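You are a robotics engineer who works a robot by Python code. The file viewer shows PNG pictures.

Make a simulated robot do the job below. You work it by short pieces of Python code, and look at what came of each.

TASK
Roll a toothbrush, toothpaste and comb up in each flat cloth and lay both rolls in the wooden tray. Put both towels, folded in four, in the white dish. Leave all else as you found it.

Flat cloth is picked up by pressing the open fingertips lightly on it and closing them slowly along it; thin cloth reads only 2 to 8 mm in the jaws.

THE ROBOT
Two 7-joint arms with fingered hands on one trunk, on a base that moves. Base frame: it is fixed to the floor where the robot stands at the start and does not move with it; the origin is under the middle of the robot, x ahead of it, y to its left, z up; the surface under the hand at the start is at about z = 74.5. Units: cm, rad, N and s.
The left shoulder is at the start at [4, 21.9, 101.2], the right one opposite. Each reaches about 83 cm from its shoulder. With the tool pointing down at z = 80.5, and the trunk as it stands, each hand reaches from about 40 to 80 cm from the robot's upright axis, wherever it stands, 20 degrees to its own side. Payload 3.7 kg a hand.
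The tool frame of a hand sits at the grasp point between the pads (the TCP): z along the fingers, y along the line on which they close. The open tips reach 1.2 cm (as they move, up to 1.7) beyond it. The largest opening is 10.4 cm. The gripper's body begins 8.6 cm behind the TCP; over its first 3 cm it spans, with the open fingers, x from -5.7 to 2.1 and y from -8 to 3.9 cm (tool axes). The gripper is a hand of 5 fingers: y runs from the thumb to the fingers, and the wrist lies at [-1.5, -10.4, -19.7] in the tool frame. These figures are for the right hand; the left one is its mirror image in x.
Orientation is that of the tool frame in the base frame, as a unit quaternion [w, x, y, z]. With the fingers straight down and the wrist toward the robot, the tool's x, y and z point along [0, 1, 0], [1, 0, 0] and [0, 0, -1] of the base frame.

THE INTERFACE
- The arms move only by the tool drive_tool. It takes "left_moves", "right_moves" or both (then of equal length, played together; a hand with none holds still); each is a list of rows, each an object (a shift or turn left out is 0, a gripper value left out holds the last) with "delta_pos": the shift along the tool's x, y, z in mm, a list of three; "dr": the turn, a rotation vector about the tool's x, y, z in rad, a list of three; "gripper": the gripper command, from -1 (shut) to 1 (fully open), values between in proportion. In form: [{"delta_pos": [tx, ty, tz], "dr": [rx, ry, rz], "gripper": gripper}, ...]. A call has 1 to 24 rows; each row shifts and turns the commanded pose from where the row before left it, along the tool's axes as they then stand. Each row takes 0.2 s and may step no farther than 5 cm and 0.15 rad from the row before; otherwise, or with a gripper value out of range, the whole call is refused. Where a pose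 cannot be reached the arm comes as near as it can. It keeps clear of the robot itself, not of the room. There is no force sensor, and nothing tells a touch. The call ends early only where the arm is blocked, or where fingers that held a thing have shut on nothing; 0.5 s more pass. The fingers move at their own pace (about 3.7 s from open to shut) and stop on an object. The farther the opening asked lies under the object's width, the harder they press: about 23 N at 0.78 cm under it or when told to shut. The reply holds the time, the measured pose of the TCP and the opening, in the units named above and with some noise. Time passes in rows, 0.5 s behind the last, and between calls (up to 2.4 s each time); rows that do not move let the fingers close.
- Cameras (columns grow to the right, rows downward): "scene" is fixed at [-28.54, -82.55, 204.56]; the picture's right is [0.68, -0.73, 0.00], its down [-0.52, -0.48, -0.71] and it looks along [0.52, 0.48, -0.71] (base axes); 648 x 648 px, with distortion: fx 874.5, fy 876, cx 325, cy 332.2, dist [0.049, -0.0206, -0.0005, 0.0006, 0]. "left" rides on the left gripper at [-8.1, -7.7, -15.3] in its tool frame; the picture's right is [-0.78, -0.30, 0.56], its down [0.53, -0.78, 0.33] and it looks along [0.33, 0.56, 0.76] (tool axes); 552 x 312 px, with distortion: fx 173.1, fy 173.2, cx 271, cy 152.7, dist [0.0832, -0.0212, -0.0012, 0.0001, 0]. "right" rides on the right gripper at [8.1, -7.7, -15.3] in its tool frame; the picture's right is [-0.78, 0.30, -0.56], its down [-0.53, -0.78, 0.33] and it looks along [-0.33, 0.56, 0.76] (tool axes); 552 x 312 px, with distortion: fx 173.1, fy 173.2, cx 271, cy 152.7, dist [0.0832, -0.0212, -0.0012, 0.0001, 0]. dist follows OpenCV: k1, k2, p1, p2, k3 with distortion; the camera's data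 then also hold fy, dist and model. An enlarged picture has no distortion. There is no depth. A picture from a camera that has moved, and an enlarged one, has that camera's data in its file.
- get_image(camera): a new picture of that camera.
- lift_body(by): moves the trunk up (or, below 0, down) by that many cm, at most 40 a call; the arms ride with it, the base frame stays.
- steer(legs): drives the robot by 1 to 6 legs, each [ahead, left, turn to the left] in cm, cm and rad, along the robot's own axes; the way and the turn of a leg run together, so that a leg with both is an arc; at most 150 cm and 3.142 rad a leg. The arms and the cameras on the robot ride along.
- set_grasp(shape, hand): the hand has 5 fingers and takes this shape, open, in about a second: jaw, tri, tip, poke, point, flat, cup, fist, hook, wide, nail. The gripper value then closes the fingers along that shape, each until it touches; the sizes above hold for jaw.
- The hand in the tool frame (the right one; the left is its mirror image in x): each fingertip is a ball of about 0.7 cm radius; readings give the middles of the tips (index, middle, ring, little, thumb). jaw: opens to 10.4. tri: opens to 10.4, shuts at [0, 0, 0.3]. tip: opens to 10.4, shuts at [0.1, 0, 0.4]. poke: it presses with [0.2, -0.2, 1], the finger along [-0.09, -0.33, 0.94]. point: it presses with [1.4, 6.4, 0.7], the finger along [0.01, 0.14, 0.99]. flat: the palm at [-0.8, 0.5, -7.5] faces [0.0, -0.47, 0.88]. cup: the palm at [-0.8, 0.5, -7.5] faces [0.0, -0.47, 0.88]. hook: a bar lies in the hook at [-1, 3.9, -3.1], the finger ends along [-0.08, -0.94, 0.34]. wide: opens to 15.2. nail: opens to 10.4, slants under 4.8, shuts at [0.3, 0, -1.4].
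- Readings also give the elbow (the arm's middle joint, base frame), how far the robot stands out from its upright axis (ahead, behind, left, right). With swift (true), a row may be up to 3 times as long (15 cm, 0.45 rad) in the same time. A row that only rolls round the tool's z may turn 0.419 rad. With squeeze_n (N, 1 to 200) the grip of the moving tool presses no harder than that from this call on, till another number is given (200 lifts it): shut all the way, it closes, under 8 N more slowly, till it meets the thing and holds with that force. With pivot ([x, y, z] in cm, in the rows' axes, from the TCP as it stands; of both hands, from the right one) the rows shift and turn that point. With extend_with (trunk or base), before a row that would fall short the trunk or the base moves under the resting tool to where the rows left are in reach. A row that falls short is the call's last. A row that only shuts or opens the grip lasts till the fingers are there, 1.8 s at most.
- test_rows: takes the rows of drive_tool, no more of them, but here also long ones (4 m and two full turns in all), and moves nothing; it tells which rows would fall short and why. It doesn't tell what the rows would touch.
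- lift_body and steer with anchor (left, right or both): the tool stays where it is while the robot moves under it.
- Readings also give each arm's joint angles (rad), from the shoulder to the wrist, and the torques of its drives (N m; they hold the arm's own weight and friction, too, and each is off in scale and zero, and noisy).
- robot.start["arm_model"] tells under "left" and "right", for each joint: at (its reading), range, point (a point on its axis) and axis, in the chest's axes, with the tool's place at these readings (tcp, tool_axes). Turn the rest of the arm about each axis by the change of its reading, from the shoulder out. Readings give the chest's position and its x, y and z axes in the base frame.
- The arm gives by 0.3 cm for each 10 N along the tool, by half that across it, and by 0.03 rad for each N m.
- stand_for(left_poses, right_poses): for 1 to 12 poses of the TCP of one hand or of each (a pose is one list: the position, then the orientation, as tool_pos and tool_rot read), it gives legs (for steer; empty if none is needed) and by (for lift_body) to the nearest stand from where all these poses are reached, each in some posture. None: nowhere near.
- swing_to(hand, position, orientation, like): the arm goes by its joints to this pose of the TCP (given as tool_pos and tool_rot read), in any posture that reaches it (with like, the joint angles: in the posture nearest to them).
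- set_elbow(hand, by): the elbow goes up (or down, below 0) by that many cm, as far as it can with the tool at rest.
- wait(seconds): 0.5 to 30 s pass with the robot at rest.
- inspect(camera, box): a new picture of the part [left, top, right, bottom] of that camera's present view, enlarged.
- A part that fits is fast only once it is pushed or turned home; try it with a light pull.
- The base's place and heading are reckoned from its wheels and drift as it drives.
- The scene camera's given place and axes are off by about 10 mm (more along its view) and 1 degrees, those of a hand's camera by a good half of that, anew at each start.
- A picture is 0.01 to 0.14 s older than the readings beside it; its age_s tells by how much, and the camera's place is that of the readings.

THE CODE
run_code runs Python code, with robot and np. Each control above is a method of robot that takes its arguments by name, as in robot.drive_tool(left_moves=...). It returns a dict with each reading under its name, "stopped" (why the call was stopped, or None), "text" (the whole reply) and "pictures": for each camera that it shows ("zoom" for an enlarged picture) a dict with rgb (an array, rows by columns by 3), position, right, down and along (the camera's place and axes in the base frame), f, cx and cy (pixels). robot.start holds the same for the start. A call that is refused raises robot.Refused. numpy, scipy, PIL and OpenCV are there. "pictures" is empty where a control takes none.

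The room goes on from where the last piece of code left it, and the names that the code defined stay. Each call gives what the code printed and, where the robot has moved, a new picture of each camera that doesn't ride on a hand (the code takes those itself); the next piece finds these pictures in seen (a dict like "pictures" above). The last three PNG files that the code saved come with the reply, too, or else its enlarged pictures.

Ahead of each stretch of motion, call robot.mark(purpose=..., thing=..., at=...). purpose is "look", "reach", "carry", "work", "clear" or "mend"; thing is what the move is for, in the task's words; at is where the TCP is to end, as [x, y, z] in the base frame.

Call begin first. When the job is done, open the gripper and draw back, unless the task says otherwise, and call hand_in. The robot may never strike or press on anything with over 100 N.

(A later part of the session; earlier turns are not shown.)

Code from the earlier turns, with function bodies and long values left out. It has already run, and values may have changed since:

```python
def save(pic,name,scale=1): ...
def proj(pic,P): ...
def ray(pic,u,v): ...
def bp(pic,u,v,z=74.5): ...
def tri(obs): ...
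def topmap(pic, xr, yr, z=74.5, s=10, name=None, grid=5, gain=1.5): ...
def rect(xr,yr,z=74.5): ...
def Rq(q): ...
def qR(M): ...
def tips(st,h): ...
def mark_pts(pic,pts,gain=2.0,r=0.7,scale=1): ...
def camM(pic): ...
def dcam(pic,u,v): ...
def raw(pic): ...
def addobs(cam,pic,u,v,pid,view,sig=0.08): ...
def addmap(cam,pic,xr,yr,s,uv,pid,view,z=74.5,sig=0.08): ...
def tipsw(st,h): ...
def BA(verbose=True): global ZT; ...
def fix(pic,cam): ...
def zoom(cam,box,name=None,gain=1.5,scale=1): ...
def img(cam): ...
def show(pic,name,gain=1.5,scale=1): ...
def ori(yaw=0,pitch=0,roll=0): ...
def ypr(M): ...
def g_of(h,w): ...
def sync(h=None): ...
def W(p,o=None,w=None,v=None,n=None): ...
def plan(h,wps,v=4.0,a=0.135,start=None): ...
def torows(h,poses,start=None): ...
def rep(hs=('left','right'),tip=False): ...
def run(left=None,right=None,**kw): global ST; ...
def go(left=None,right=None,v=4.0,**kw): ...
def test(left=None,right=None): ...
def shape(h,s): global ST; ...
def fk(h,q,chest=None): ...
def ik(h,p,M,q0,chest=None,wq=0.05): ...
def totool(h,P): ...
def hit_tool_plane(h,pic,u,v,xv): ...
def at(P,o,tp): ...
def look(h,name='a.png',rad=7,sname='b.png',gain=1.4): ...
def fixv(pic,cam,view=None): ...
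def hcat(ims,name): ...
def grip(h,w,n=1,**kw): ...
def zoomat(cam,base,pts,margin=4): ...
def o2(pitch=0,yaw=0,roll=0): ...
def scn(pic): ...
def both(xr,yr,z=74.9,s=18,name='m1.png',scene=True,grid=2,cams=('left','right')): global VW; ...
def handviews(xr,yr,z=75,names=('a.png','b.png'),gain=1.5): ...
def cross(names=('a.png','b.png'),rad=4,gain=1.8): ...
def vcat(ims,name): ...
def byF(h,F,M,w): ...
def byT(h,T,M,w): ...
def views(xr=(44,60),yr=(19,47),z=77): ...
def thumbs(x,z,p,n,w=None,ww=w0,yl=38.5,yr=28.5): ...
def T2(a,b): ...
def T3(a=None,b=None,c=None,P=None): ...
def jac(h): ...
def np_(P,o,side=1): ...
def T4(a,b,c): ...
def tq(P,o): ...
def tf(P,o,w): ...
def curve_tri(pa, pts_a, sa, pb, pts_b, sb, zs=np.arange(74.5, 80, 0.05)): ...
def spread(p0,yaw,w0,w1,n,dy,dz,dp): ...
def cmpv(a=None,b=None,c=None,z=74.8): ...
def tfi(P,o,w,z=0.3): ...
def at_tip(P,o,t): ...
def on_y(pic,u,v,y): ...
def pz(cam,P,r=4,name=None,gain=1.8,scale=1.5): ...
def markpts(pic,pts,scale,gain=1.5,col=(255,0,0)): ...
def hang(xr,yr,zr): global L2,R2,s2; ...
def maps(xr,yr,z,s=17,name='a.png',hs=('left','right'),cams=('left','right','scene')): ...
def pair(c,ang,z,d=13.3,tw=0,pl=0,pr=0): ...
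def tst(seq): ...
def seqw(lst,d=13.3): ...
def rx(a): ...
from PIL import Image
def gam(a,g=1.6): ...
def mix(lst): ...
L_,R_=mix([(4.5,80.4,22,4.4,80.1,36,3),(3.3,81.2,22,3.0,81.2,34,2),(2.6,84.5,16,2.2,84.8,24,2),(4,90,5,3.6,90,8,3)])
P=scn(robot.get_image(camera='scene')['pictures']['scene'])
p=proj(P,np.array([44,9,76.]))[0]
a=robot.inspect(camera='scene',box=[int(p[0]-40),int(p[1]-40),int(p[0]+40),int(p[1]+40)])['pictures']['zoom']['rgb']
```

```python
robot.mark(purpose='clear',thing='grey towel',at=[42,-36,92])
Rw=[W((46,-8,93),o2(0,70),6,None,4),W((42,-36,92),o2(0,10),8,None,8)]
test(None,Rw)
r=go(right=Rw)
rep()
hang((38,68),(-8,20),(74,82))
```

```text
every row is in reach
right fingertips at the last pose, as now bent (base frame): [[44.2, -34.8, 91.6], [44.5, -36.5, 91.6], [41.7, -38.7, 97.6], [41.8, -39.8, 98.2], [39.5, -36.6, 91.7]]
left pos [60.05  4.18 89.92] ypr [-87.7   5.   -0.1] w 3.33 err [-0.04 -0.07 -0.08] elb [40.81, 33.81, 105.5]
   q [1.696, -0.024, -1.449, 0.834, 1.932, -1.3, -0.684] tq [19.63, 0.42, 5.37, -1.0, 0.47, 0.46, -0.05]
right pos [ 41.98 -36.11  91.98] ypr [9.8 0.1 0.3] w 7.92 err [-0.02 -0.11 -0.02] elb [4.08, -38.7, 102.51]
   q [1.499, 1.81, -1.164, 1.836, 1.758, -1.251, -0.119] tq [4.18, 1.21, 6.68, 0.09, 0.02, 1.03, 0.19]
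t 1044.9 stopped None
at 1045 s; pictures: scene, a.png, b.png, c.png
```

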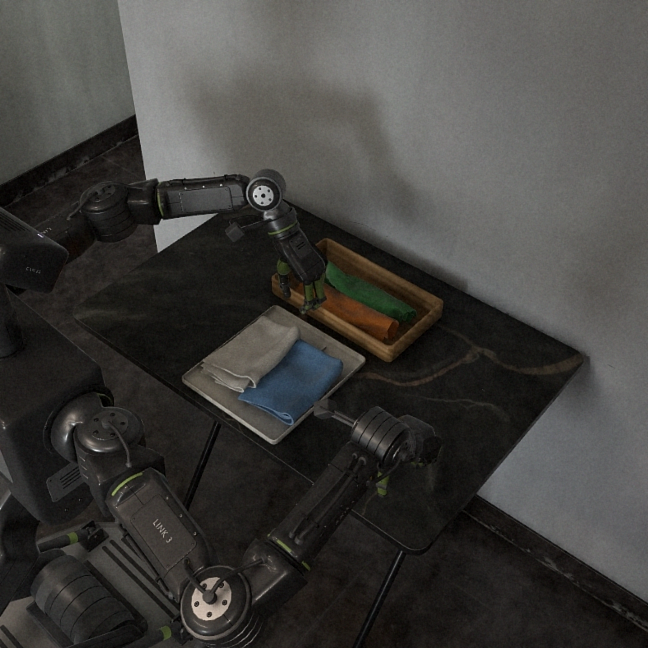

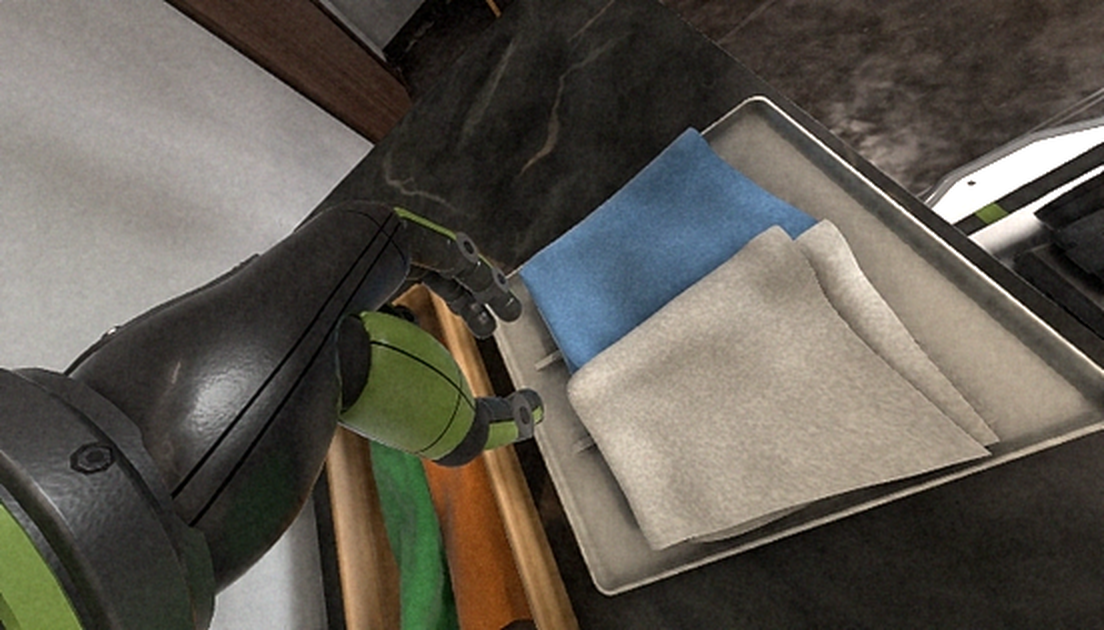

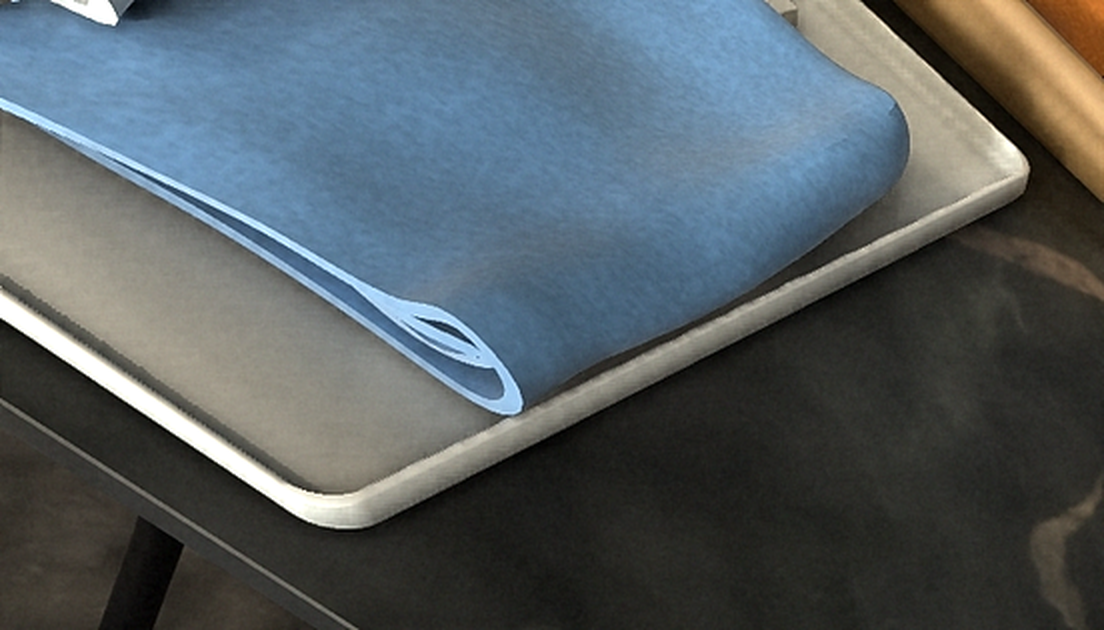

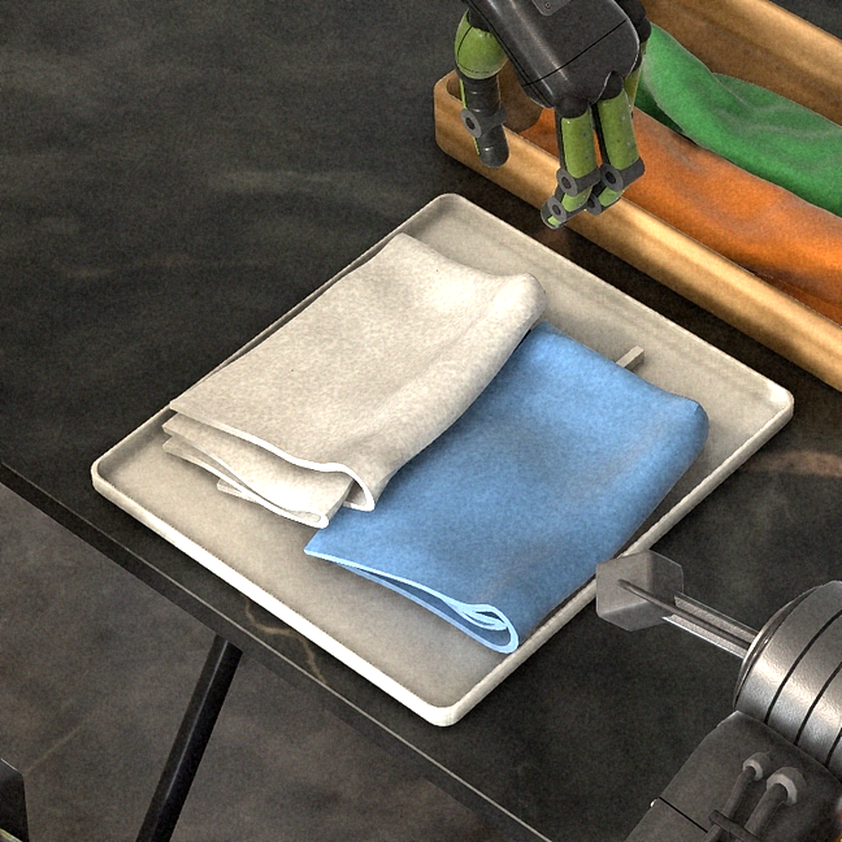

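```python
for nm,a,c in (('far fold top',(570,385),(533,276)),('far corner',(655,549),(399,233)),('top near',(991,455),(170,405)),('2nd',(1000,442),(163,426)),('inner fold',(826,220),(322,516)),('outer fold',(779,226),(366,490)),('dish far-left',(607,594),(445,194)),('dish near-right',(755,97),(445,715))):
    print(nm,T3(a,None,c))
maps((38,68),(-10,20),76.3,21,'a.png',('left',),('left','scene'))
Lw=[W((54,10,86),o2(0,-50),3.4,None,5),W((48,14,80),o2(0,0),3.4,None,6),W((48,14,77),o2(0,0),3.4,None,3),W((48,11.3,80),o2(0,0),3.4,None,3)]
test(Lw,None)
```

```text
far fold top (array([60.18,  5.17, 82.49]), array([0.18, 0.18]))
far corner (array([60.37, 15.05, 78.94]), array([0.4, 0.4]))
top near (array([44.29, 15.56, 77.22]), array([0.39, 0.39]))
2nd (array([43.48, 15.3 , 76.47]), array([0.38, 0.38]))
inner fold (array([43.26,  2.84, 79.54]), array([0.46, 0.46]))
outer fold (array([45.42,  2.05, 80.33]), array([0.37, 0.37]))
dish far-left (array([65.18, 16.74, 77.39]), array([0.2, 0.2]))
dish near-right (array([40.27, -8.54, 76.7 ]), array([0.46, 0.46]))
every row is in reach
left fingertips at the last pose, as now bent (base frame): [[50.4, 10.4, 79.5], [50.4, 12.1, 79.5], [47.3, 13.6, 85.4], [47.2, 14.8, 86.1], [45.5, 11.2, 79.6]]
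at 1045 s; pictures: scene, a.png
```

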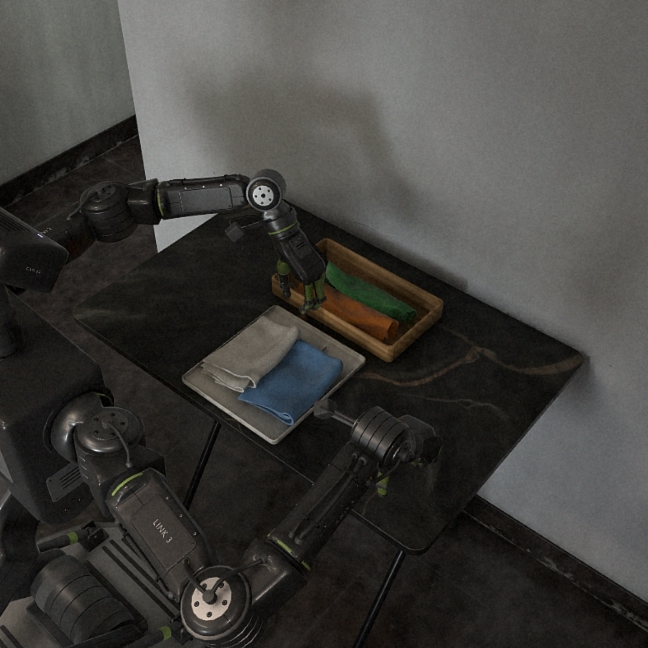

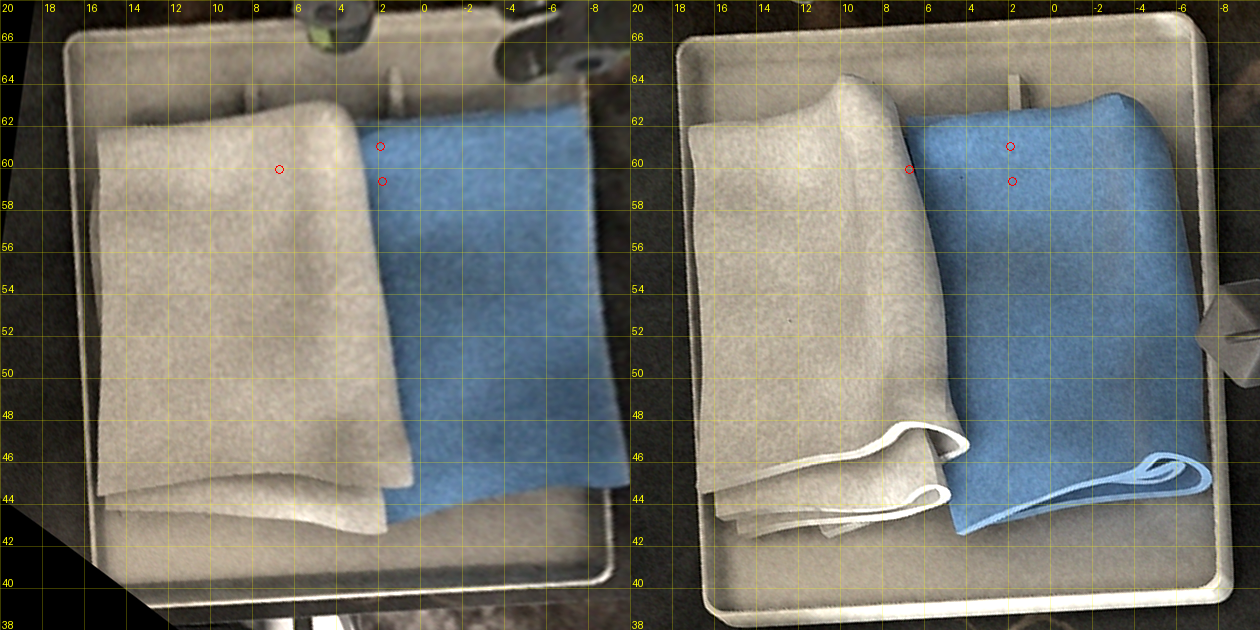

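```python
robot.mark(purpose='work',thing='grey towel, patting the fold flat',at=[60,5.2,79.5])
o=o2(0,-88)
Lw=[W((60,7,85),o,1.3,None,5),W((60,6.6,82.3),o,1.3,None,2),W((60,5.0,79.5),o,1.3,None,5)]
r=go(left=Lw)
rep(('left',))
hang((38,68),(-8,20),(74,82))
```

```text
left pos [59.99  4.94 79.48] ypr [-87.9   0.1  -0.1] w 1.31 err [-0.01 -0.06 -0.02] elb [41.1, 37.19, 98.79]
   q [1.482, 0.08, -1.473, 0.981, 1.869, -1.093, -0.744] tq [19.39, 0.09, 5.71, 0.07, 0.42, 0.54, -0.01]
t 1047.6 stopped None
at 1048 s; pictures: scene, a.png, b.png, c.png
```

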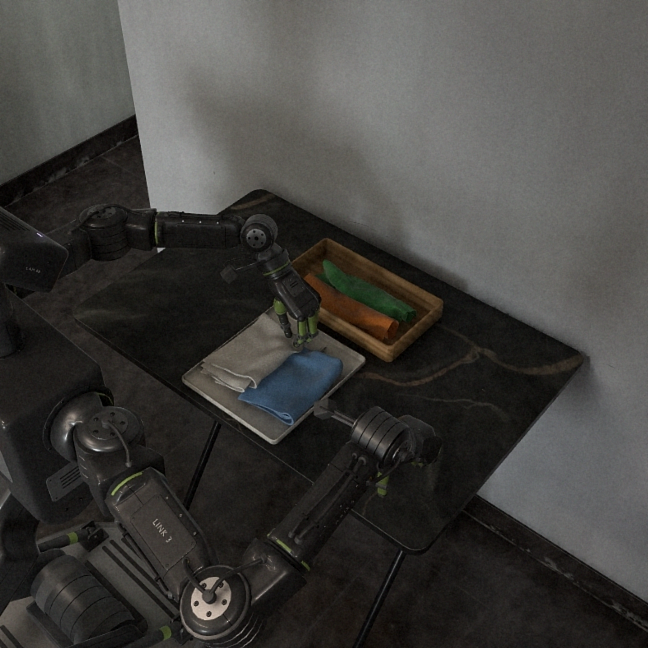

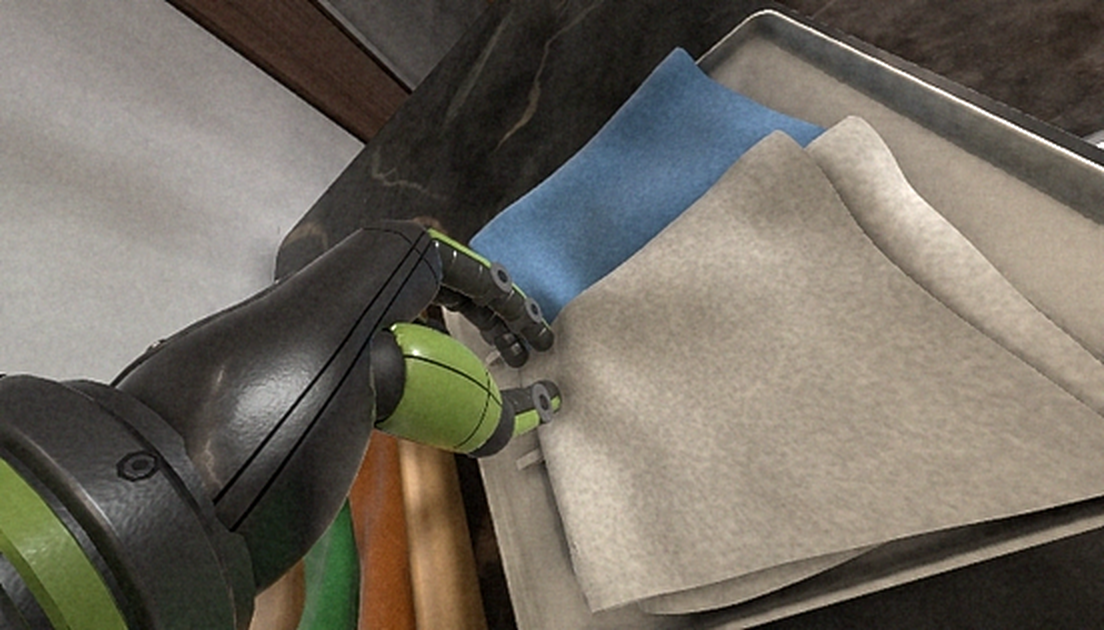

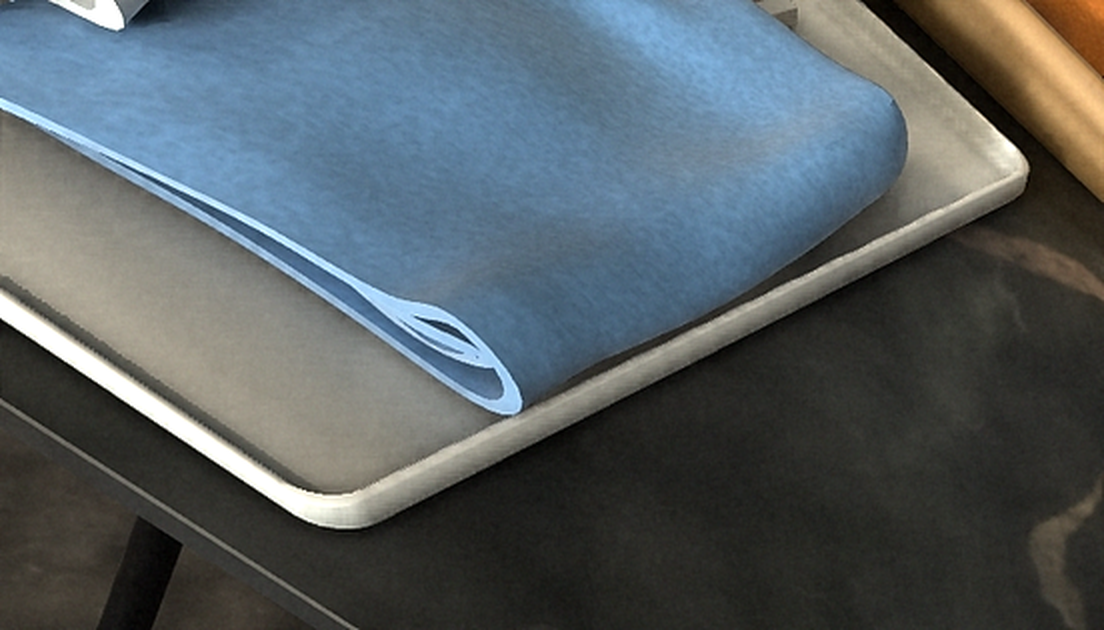

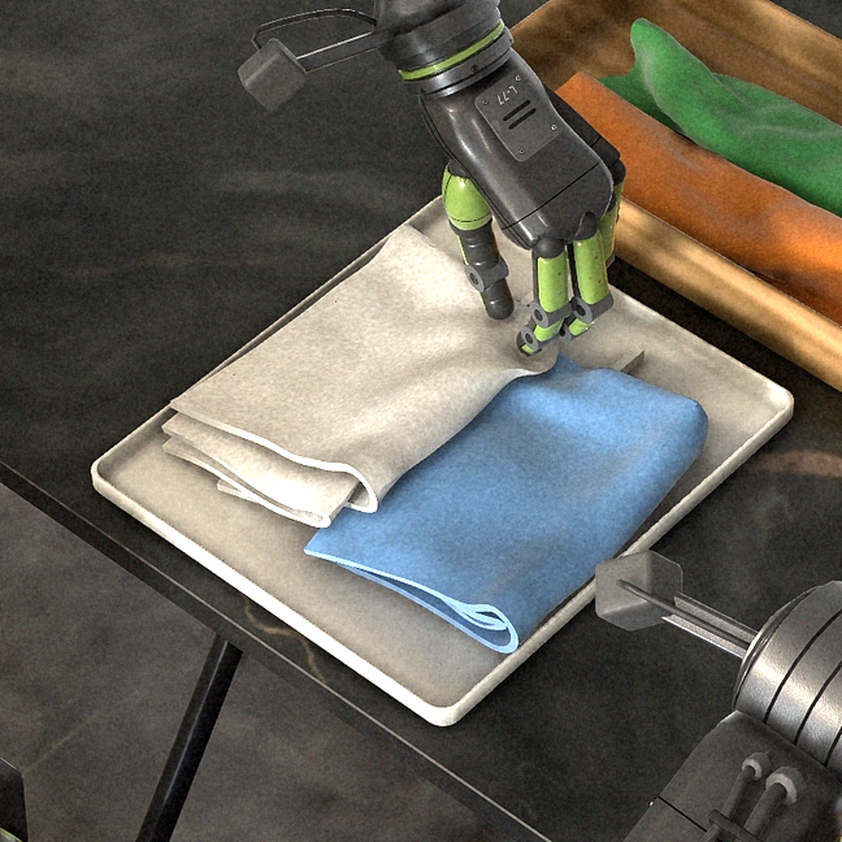

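```python
o=o2(0,-88)
r=go(left=[W((60,4.9,78.9),o,1.3,None,2)])
rep(('left',))
robot.mark(purpose='reach',thing='grey towel, its long corners',at=[48,13.6,77])
Lw=[W((60,4.9,83.5),o,1.3,None,3),W((54,10,84.5),o2(0,-45),3.2,None,6),W((48,13.5,80.5),o2(0,0),3.2,None,6)]
r=go(left=Lw)
rep(('left',))
hang((38,68),(-8,20),(74,82))
```

```text
left pos [59.95  4.88 78.89] ypr [-87.9   0.   -0.1] w 1.28 err [-0.05 -0.02 -0.01] elb [41.11, 37.1, 98.39]
   q [1.471, 0.079, -1.475, 0.979, 1.862, -1.084, -0.747] tq [17.89, -0.91, 4.94, -0.12, 0.3, 0.39, -0.01]
t 1048.5 stopped None
left pos [47.95 13.36 80.4 ] ypr [ 0.1 -0.2  0.2] w 3.05 err [-0.05 -0.14 -0.1 ] elb [39.91, 43.31, 107.29]
   q [1.78, 0.276, -1.812, 2.046, 1.026, -1.466, 1.847] tq [14.85, 0.08, 5.97, -1.84, -0.83, -0.22, -0.02]
t 1052.5 stopped None
at 1053 s; pictures: scene, a.png, b.png, c.png
```

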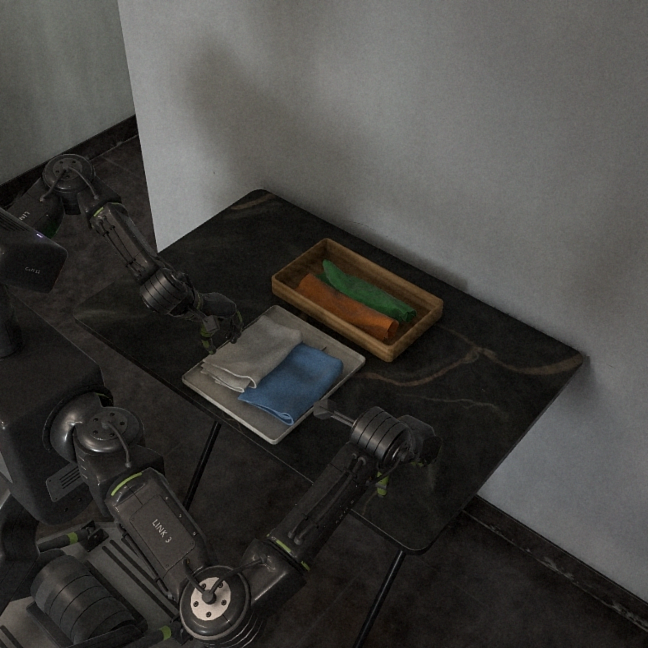

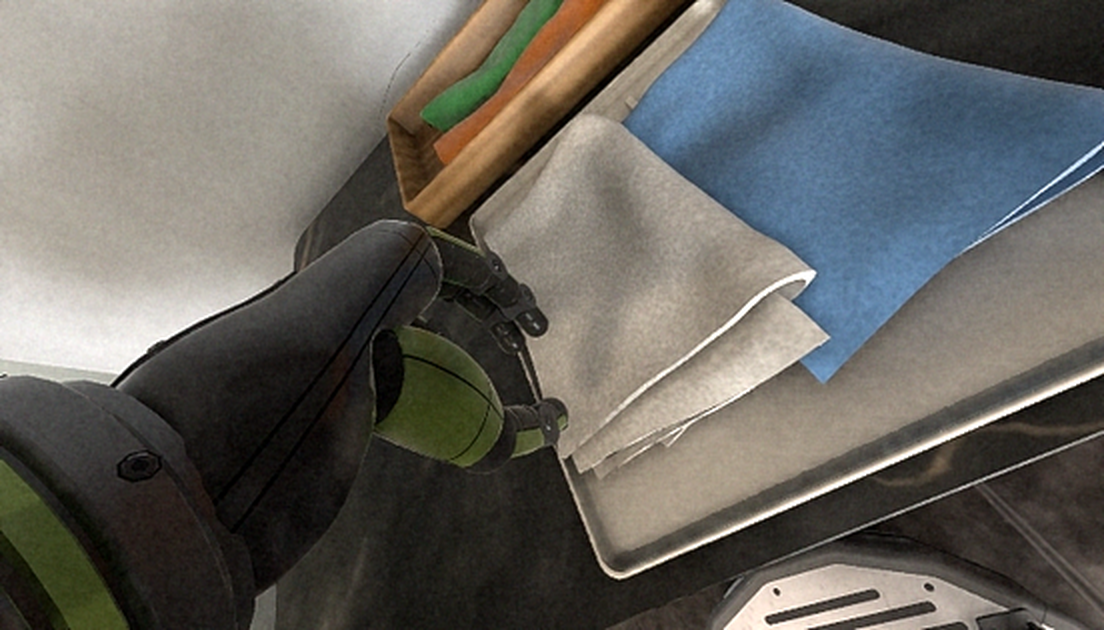

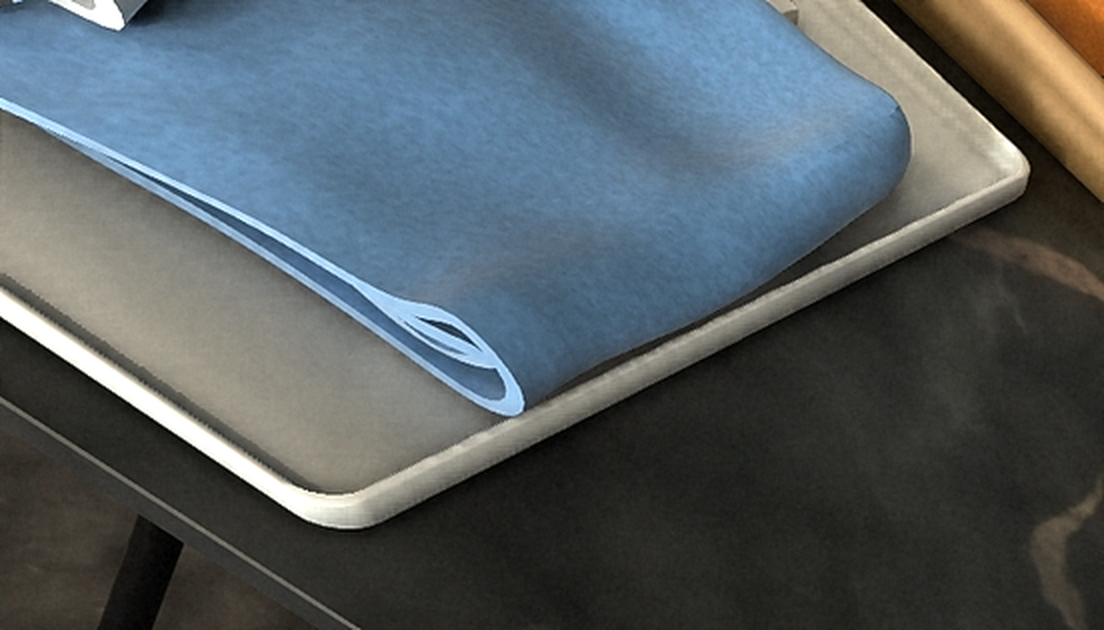

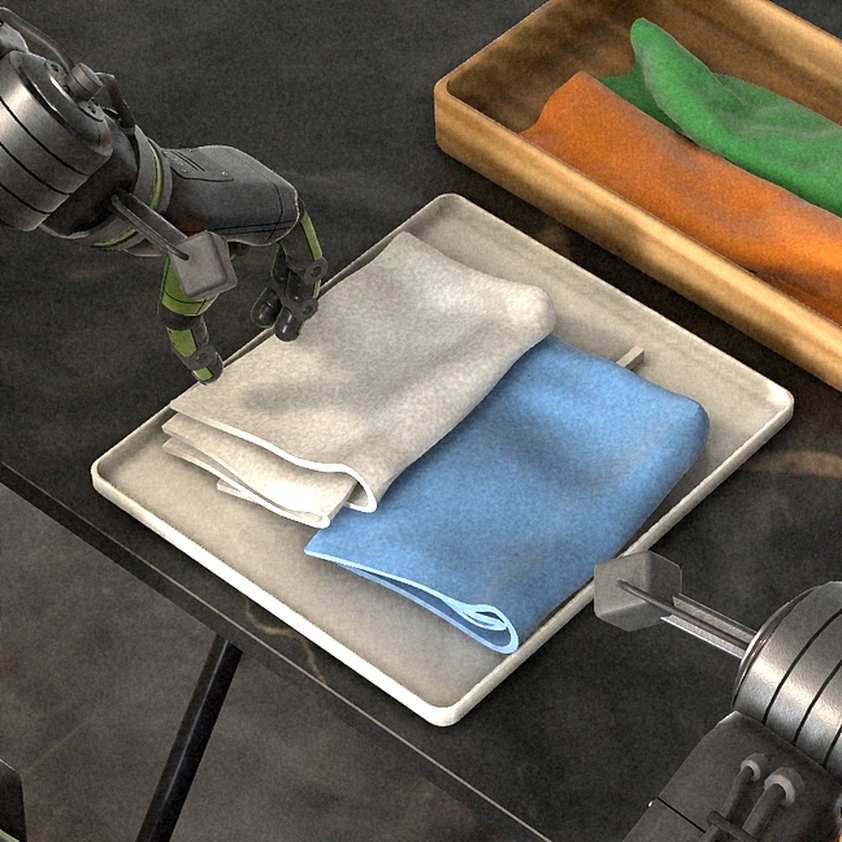

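```python
for nm,a,c in (('top near',(562,458),(170,405)),('2nd',(580,472),(163,426)),('3rd',(601,477),(163,446)),('bottom',(667,445),(218,484)),('inner fold',(829,338),(327,520)),('outer fold',(815,272),(374,505)),('dish near-left',(617,579),(92,470)),('far fold',(598,112),(543,292))):
    print(nm,T3(a,None,c))
maps((38,56),(0,19),75.9,36,'a.png',('left',),('left','scene'))
```

```text
top near (array([44.03, 15.24, 77.64]), array([0.38, 0.38]))
2nd (array([43.16, 14.86, 77.02]), array([0.39, 0.39]))
3rd (array([42.56, 14.13, 76.53]), array([0.46, 0.46]))
bottom (array([42.57, 10.1 , 76.9 ]), array([0.34, 0.34]))
inner fold (array([43.1 ,  2.61, 79.73]), array([0.28, 0.28]))
outer fold (array([45.23,  1.55, 79.96]), array([0.26, 0.26]))
dish near-left (array([38.6 , 15.05, 76.99]), array([0.48, 0.48]))
far fold (array([59.48,  4.08, 81.49]), array([0.68, 0.68]))
at 1053 s; pictures: a.png
```

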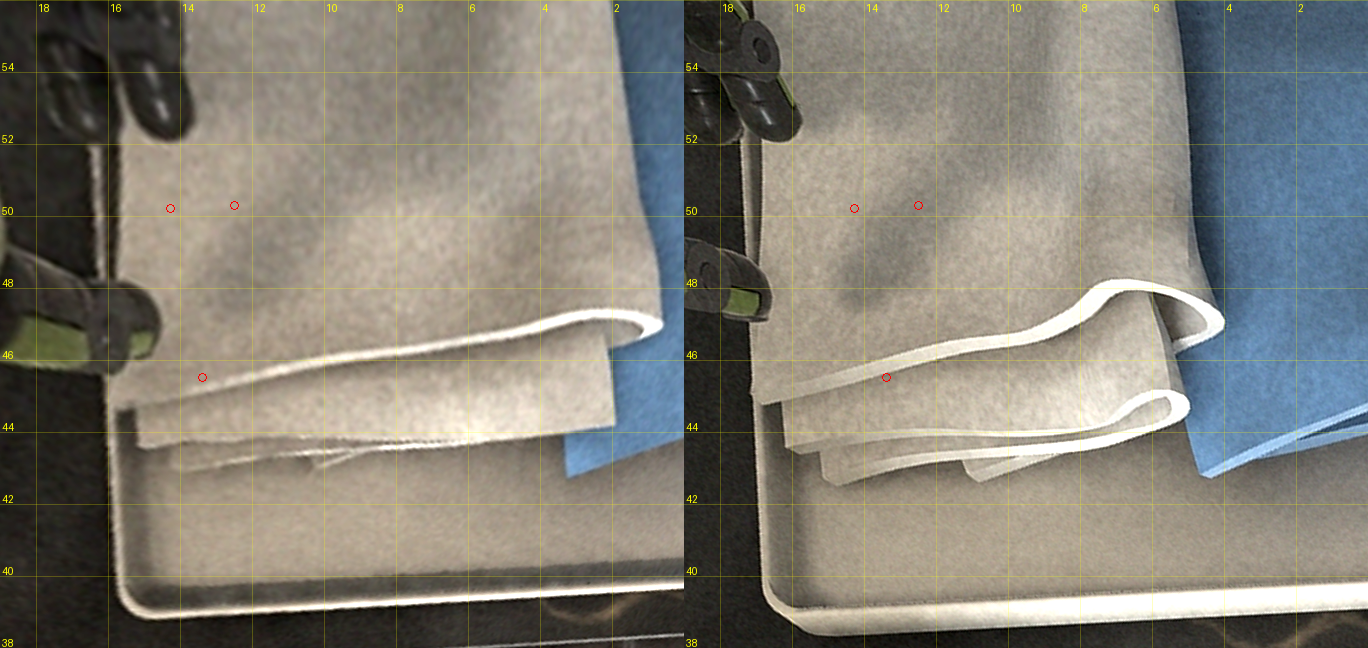

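```python
o=o2(0,0)
r=go(left=[W((48.5,13.5,78),o,3.2,None,2),W((48.5,13.5,77.15),o,3.2,None,3)])
rep(('left',))
hang((40,56),(0,19),(74,80))
```

```text
left pos [48.5  13.29 77.34] ypr [ 0.1 -0.4  0.1] w 3.14 err [ 0.   -0.21  0.19] elb [40.29, 42.9, 105.71]
   q [1.726, 0.26, -1.873, 2.018, 0.946, -1.426, 1.878] tq [12.96, -0.18, 4.55, -1.42, -0.27, -0.08, -0.04]
t 1053.8 stopped None
at 1054 s; pictures: scene, a.png, b.png, c.png
```

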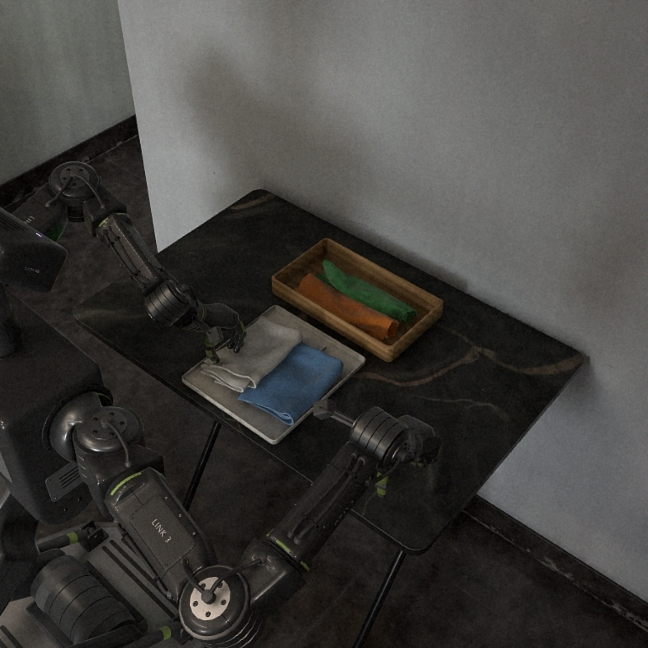

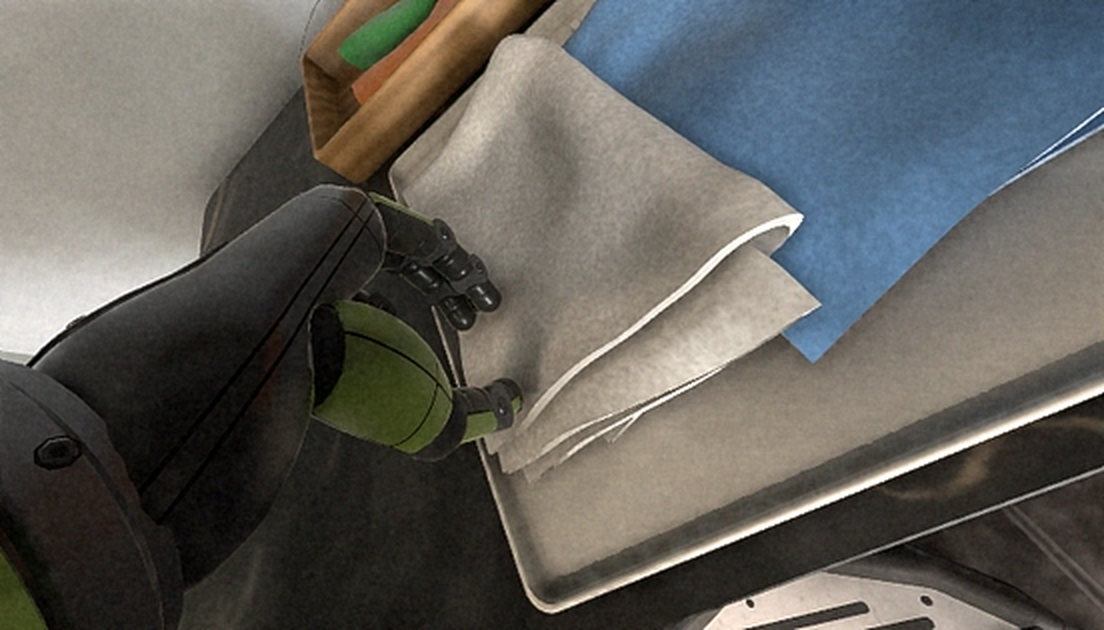

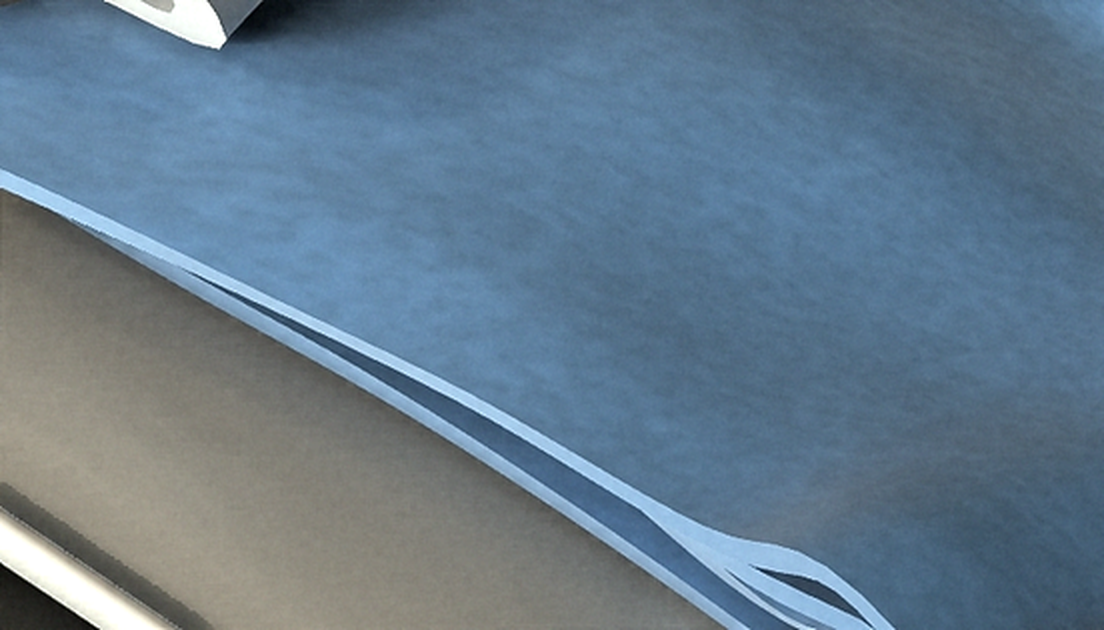

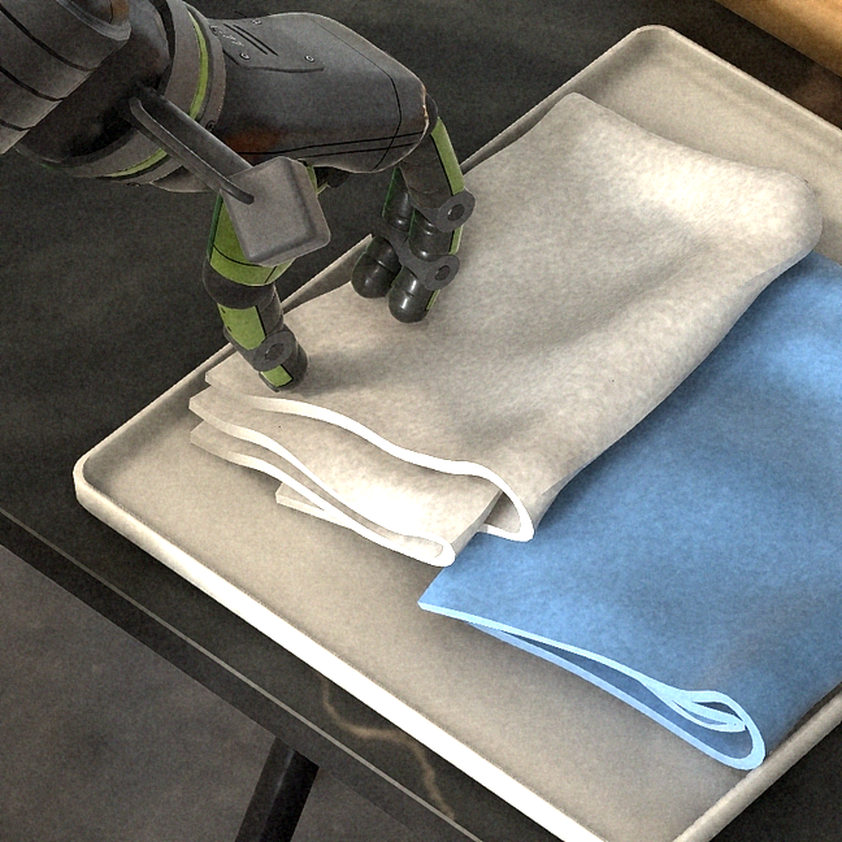

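```python
robot.mark(purpose='work',thing='grey towel, evening the corners',at=[48.5,11,77.2])
o=o2(0,0)
r=go(left=[W((48.5,12.1,77.15),o,3.2,None,4)])
rep(('left',))
hang((40,56),(0,19),(74,80))
```

```text
left pos [48.56 12.03 77.29] ypr [ 0.2 -0.4  0.2] w 3.29 err [ 0.06 -0.07  0.14] elb [40.51, 41.6, 105.41]
   q [1.717, 0.218, -1.862, 1.981, 0.951, -1.438, 1.88] tq [12.73, -0.2, 4.74, -1.09, -0.33, 0.29, -0.02]
t 1055.0 stopped None
at 1055 s; pictures: scene, a.png, b.png, c.png
```

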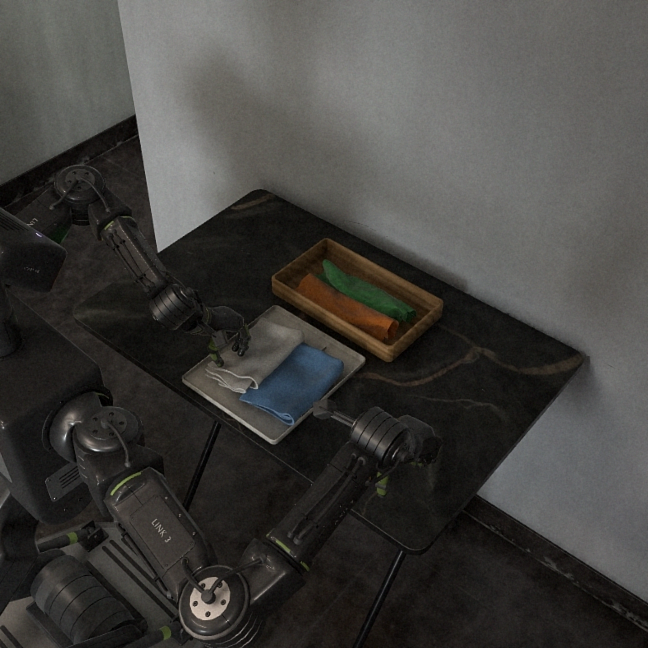

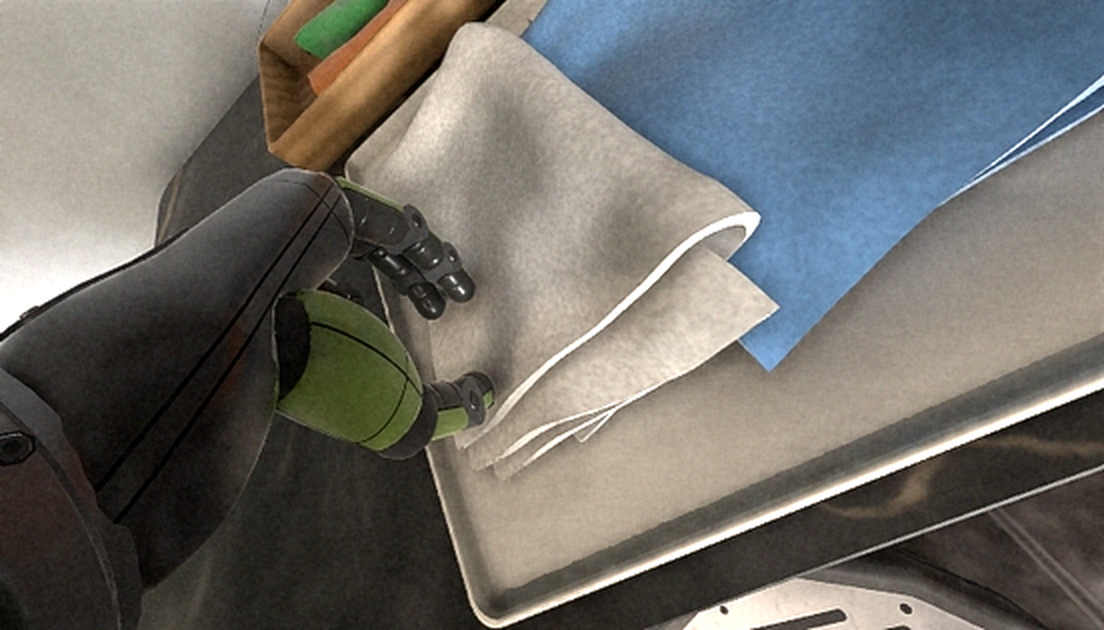

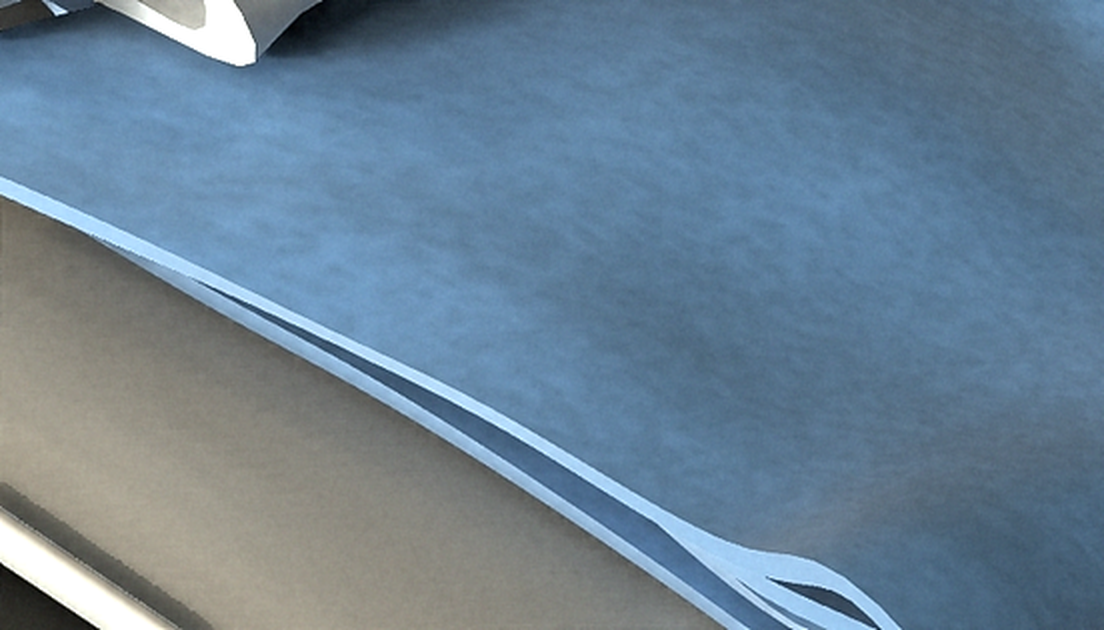

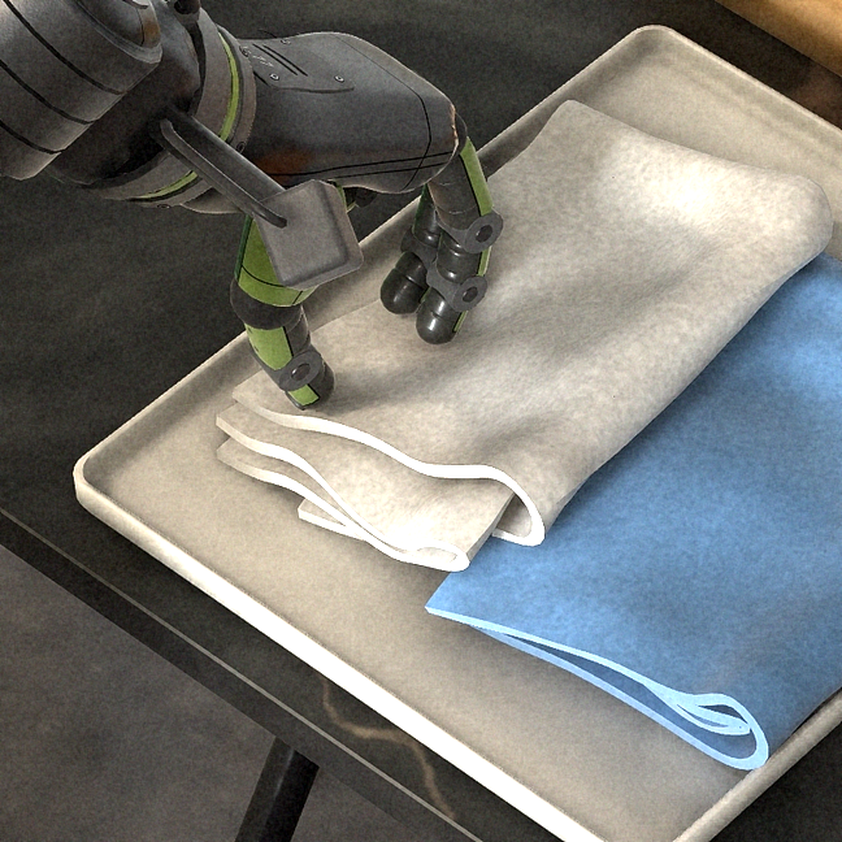

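```python
o=o2(0,0)
r=go(left=[W((48.6,12.4,77.1),o,3.2,None,1),W((48.8,12.6,77.05),o,2.3,None,2),W((49.1,12.6,77.05),o,0,None,4)],squeeze_n=11)
rep(('left',))
r=go(left=[W((49.1,12.6,78),o,None,None,2),W((48.9,12.3,79.8),o,None,None,3)])
rep(('left',))
hang((40,56),(0,19),(74,80))
```

```text
left pos [49.1  12.4  77.25] ypr [ 0.2 -0.4  0.1] w 1.44 err [ 0.  -0.2  0.2] elb [40.5, 42.09, 105.39]
   q [1.714, 0.236, -1.864, 1.974, 0.946, -1.422, 1.862] tq [13.31, 0.17, 4.26, -1.16, -0.11, -0.06, -0.09]
t 1057.0 stopped None
left pos [48.84 12.12 79.73] ypr [ 0.2 -0.1  0.2] w 0.98 err [-0.06 -0.18 -0.07] elb [40.2, 42.0, 107.1]
   q [1.775, 0.232, -1.829, 1.984, 1.025, -1.438, 1.841] tq [16.04, 1.05, 6.59, -1.35, -0.72, -0.26, -0.11]
t 1058.5 stopped None
at 1058 s; pictures: scene, a.png, b.png, c.png
```

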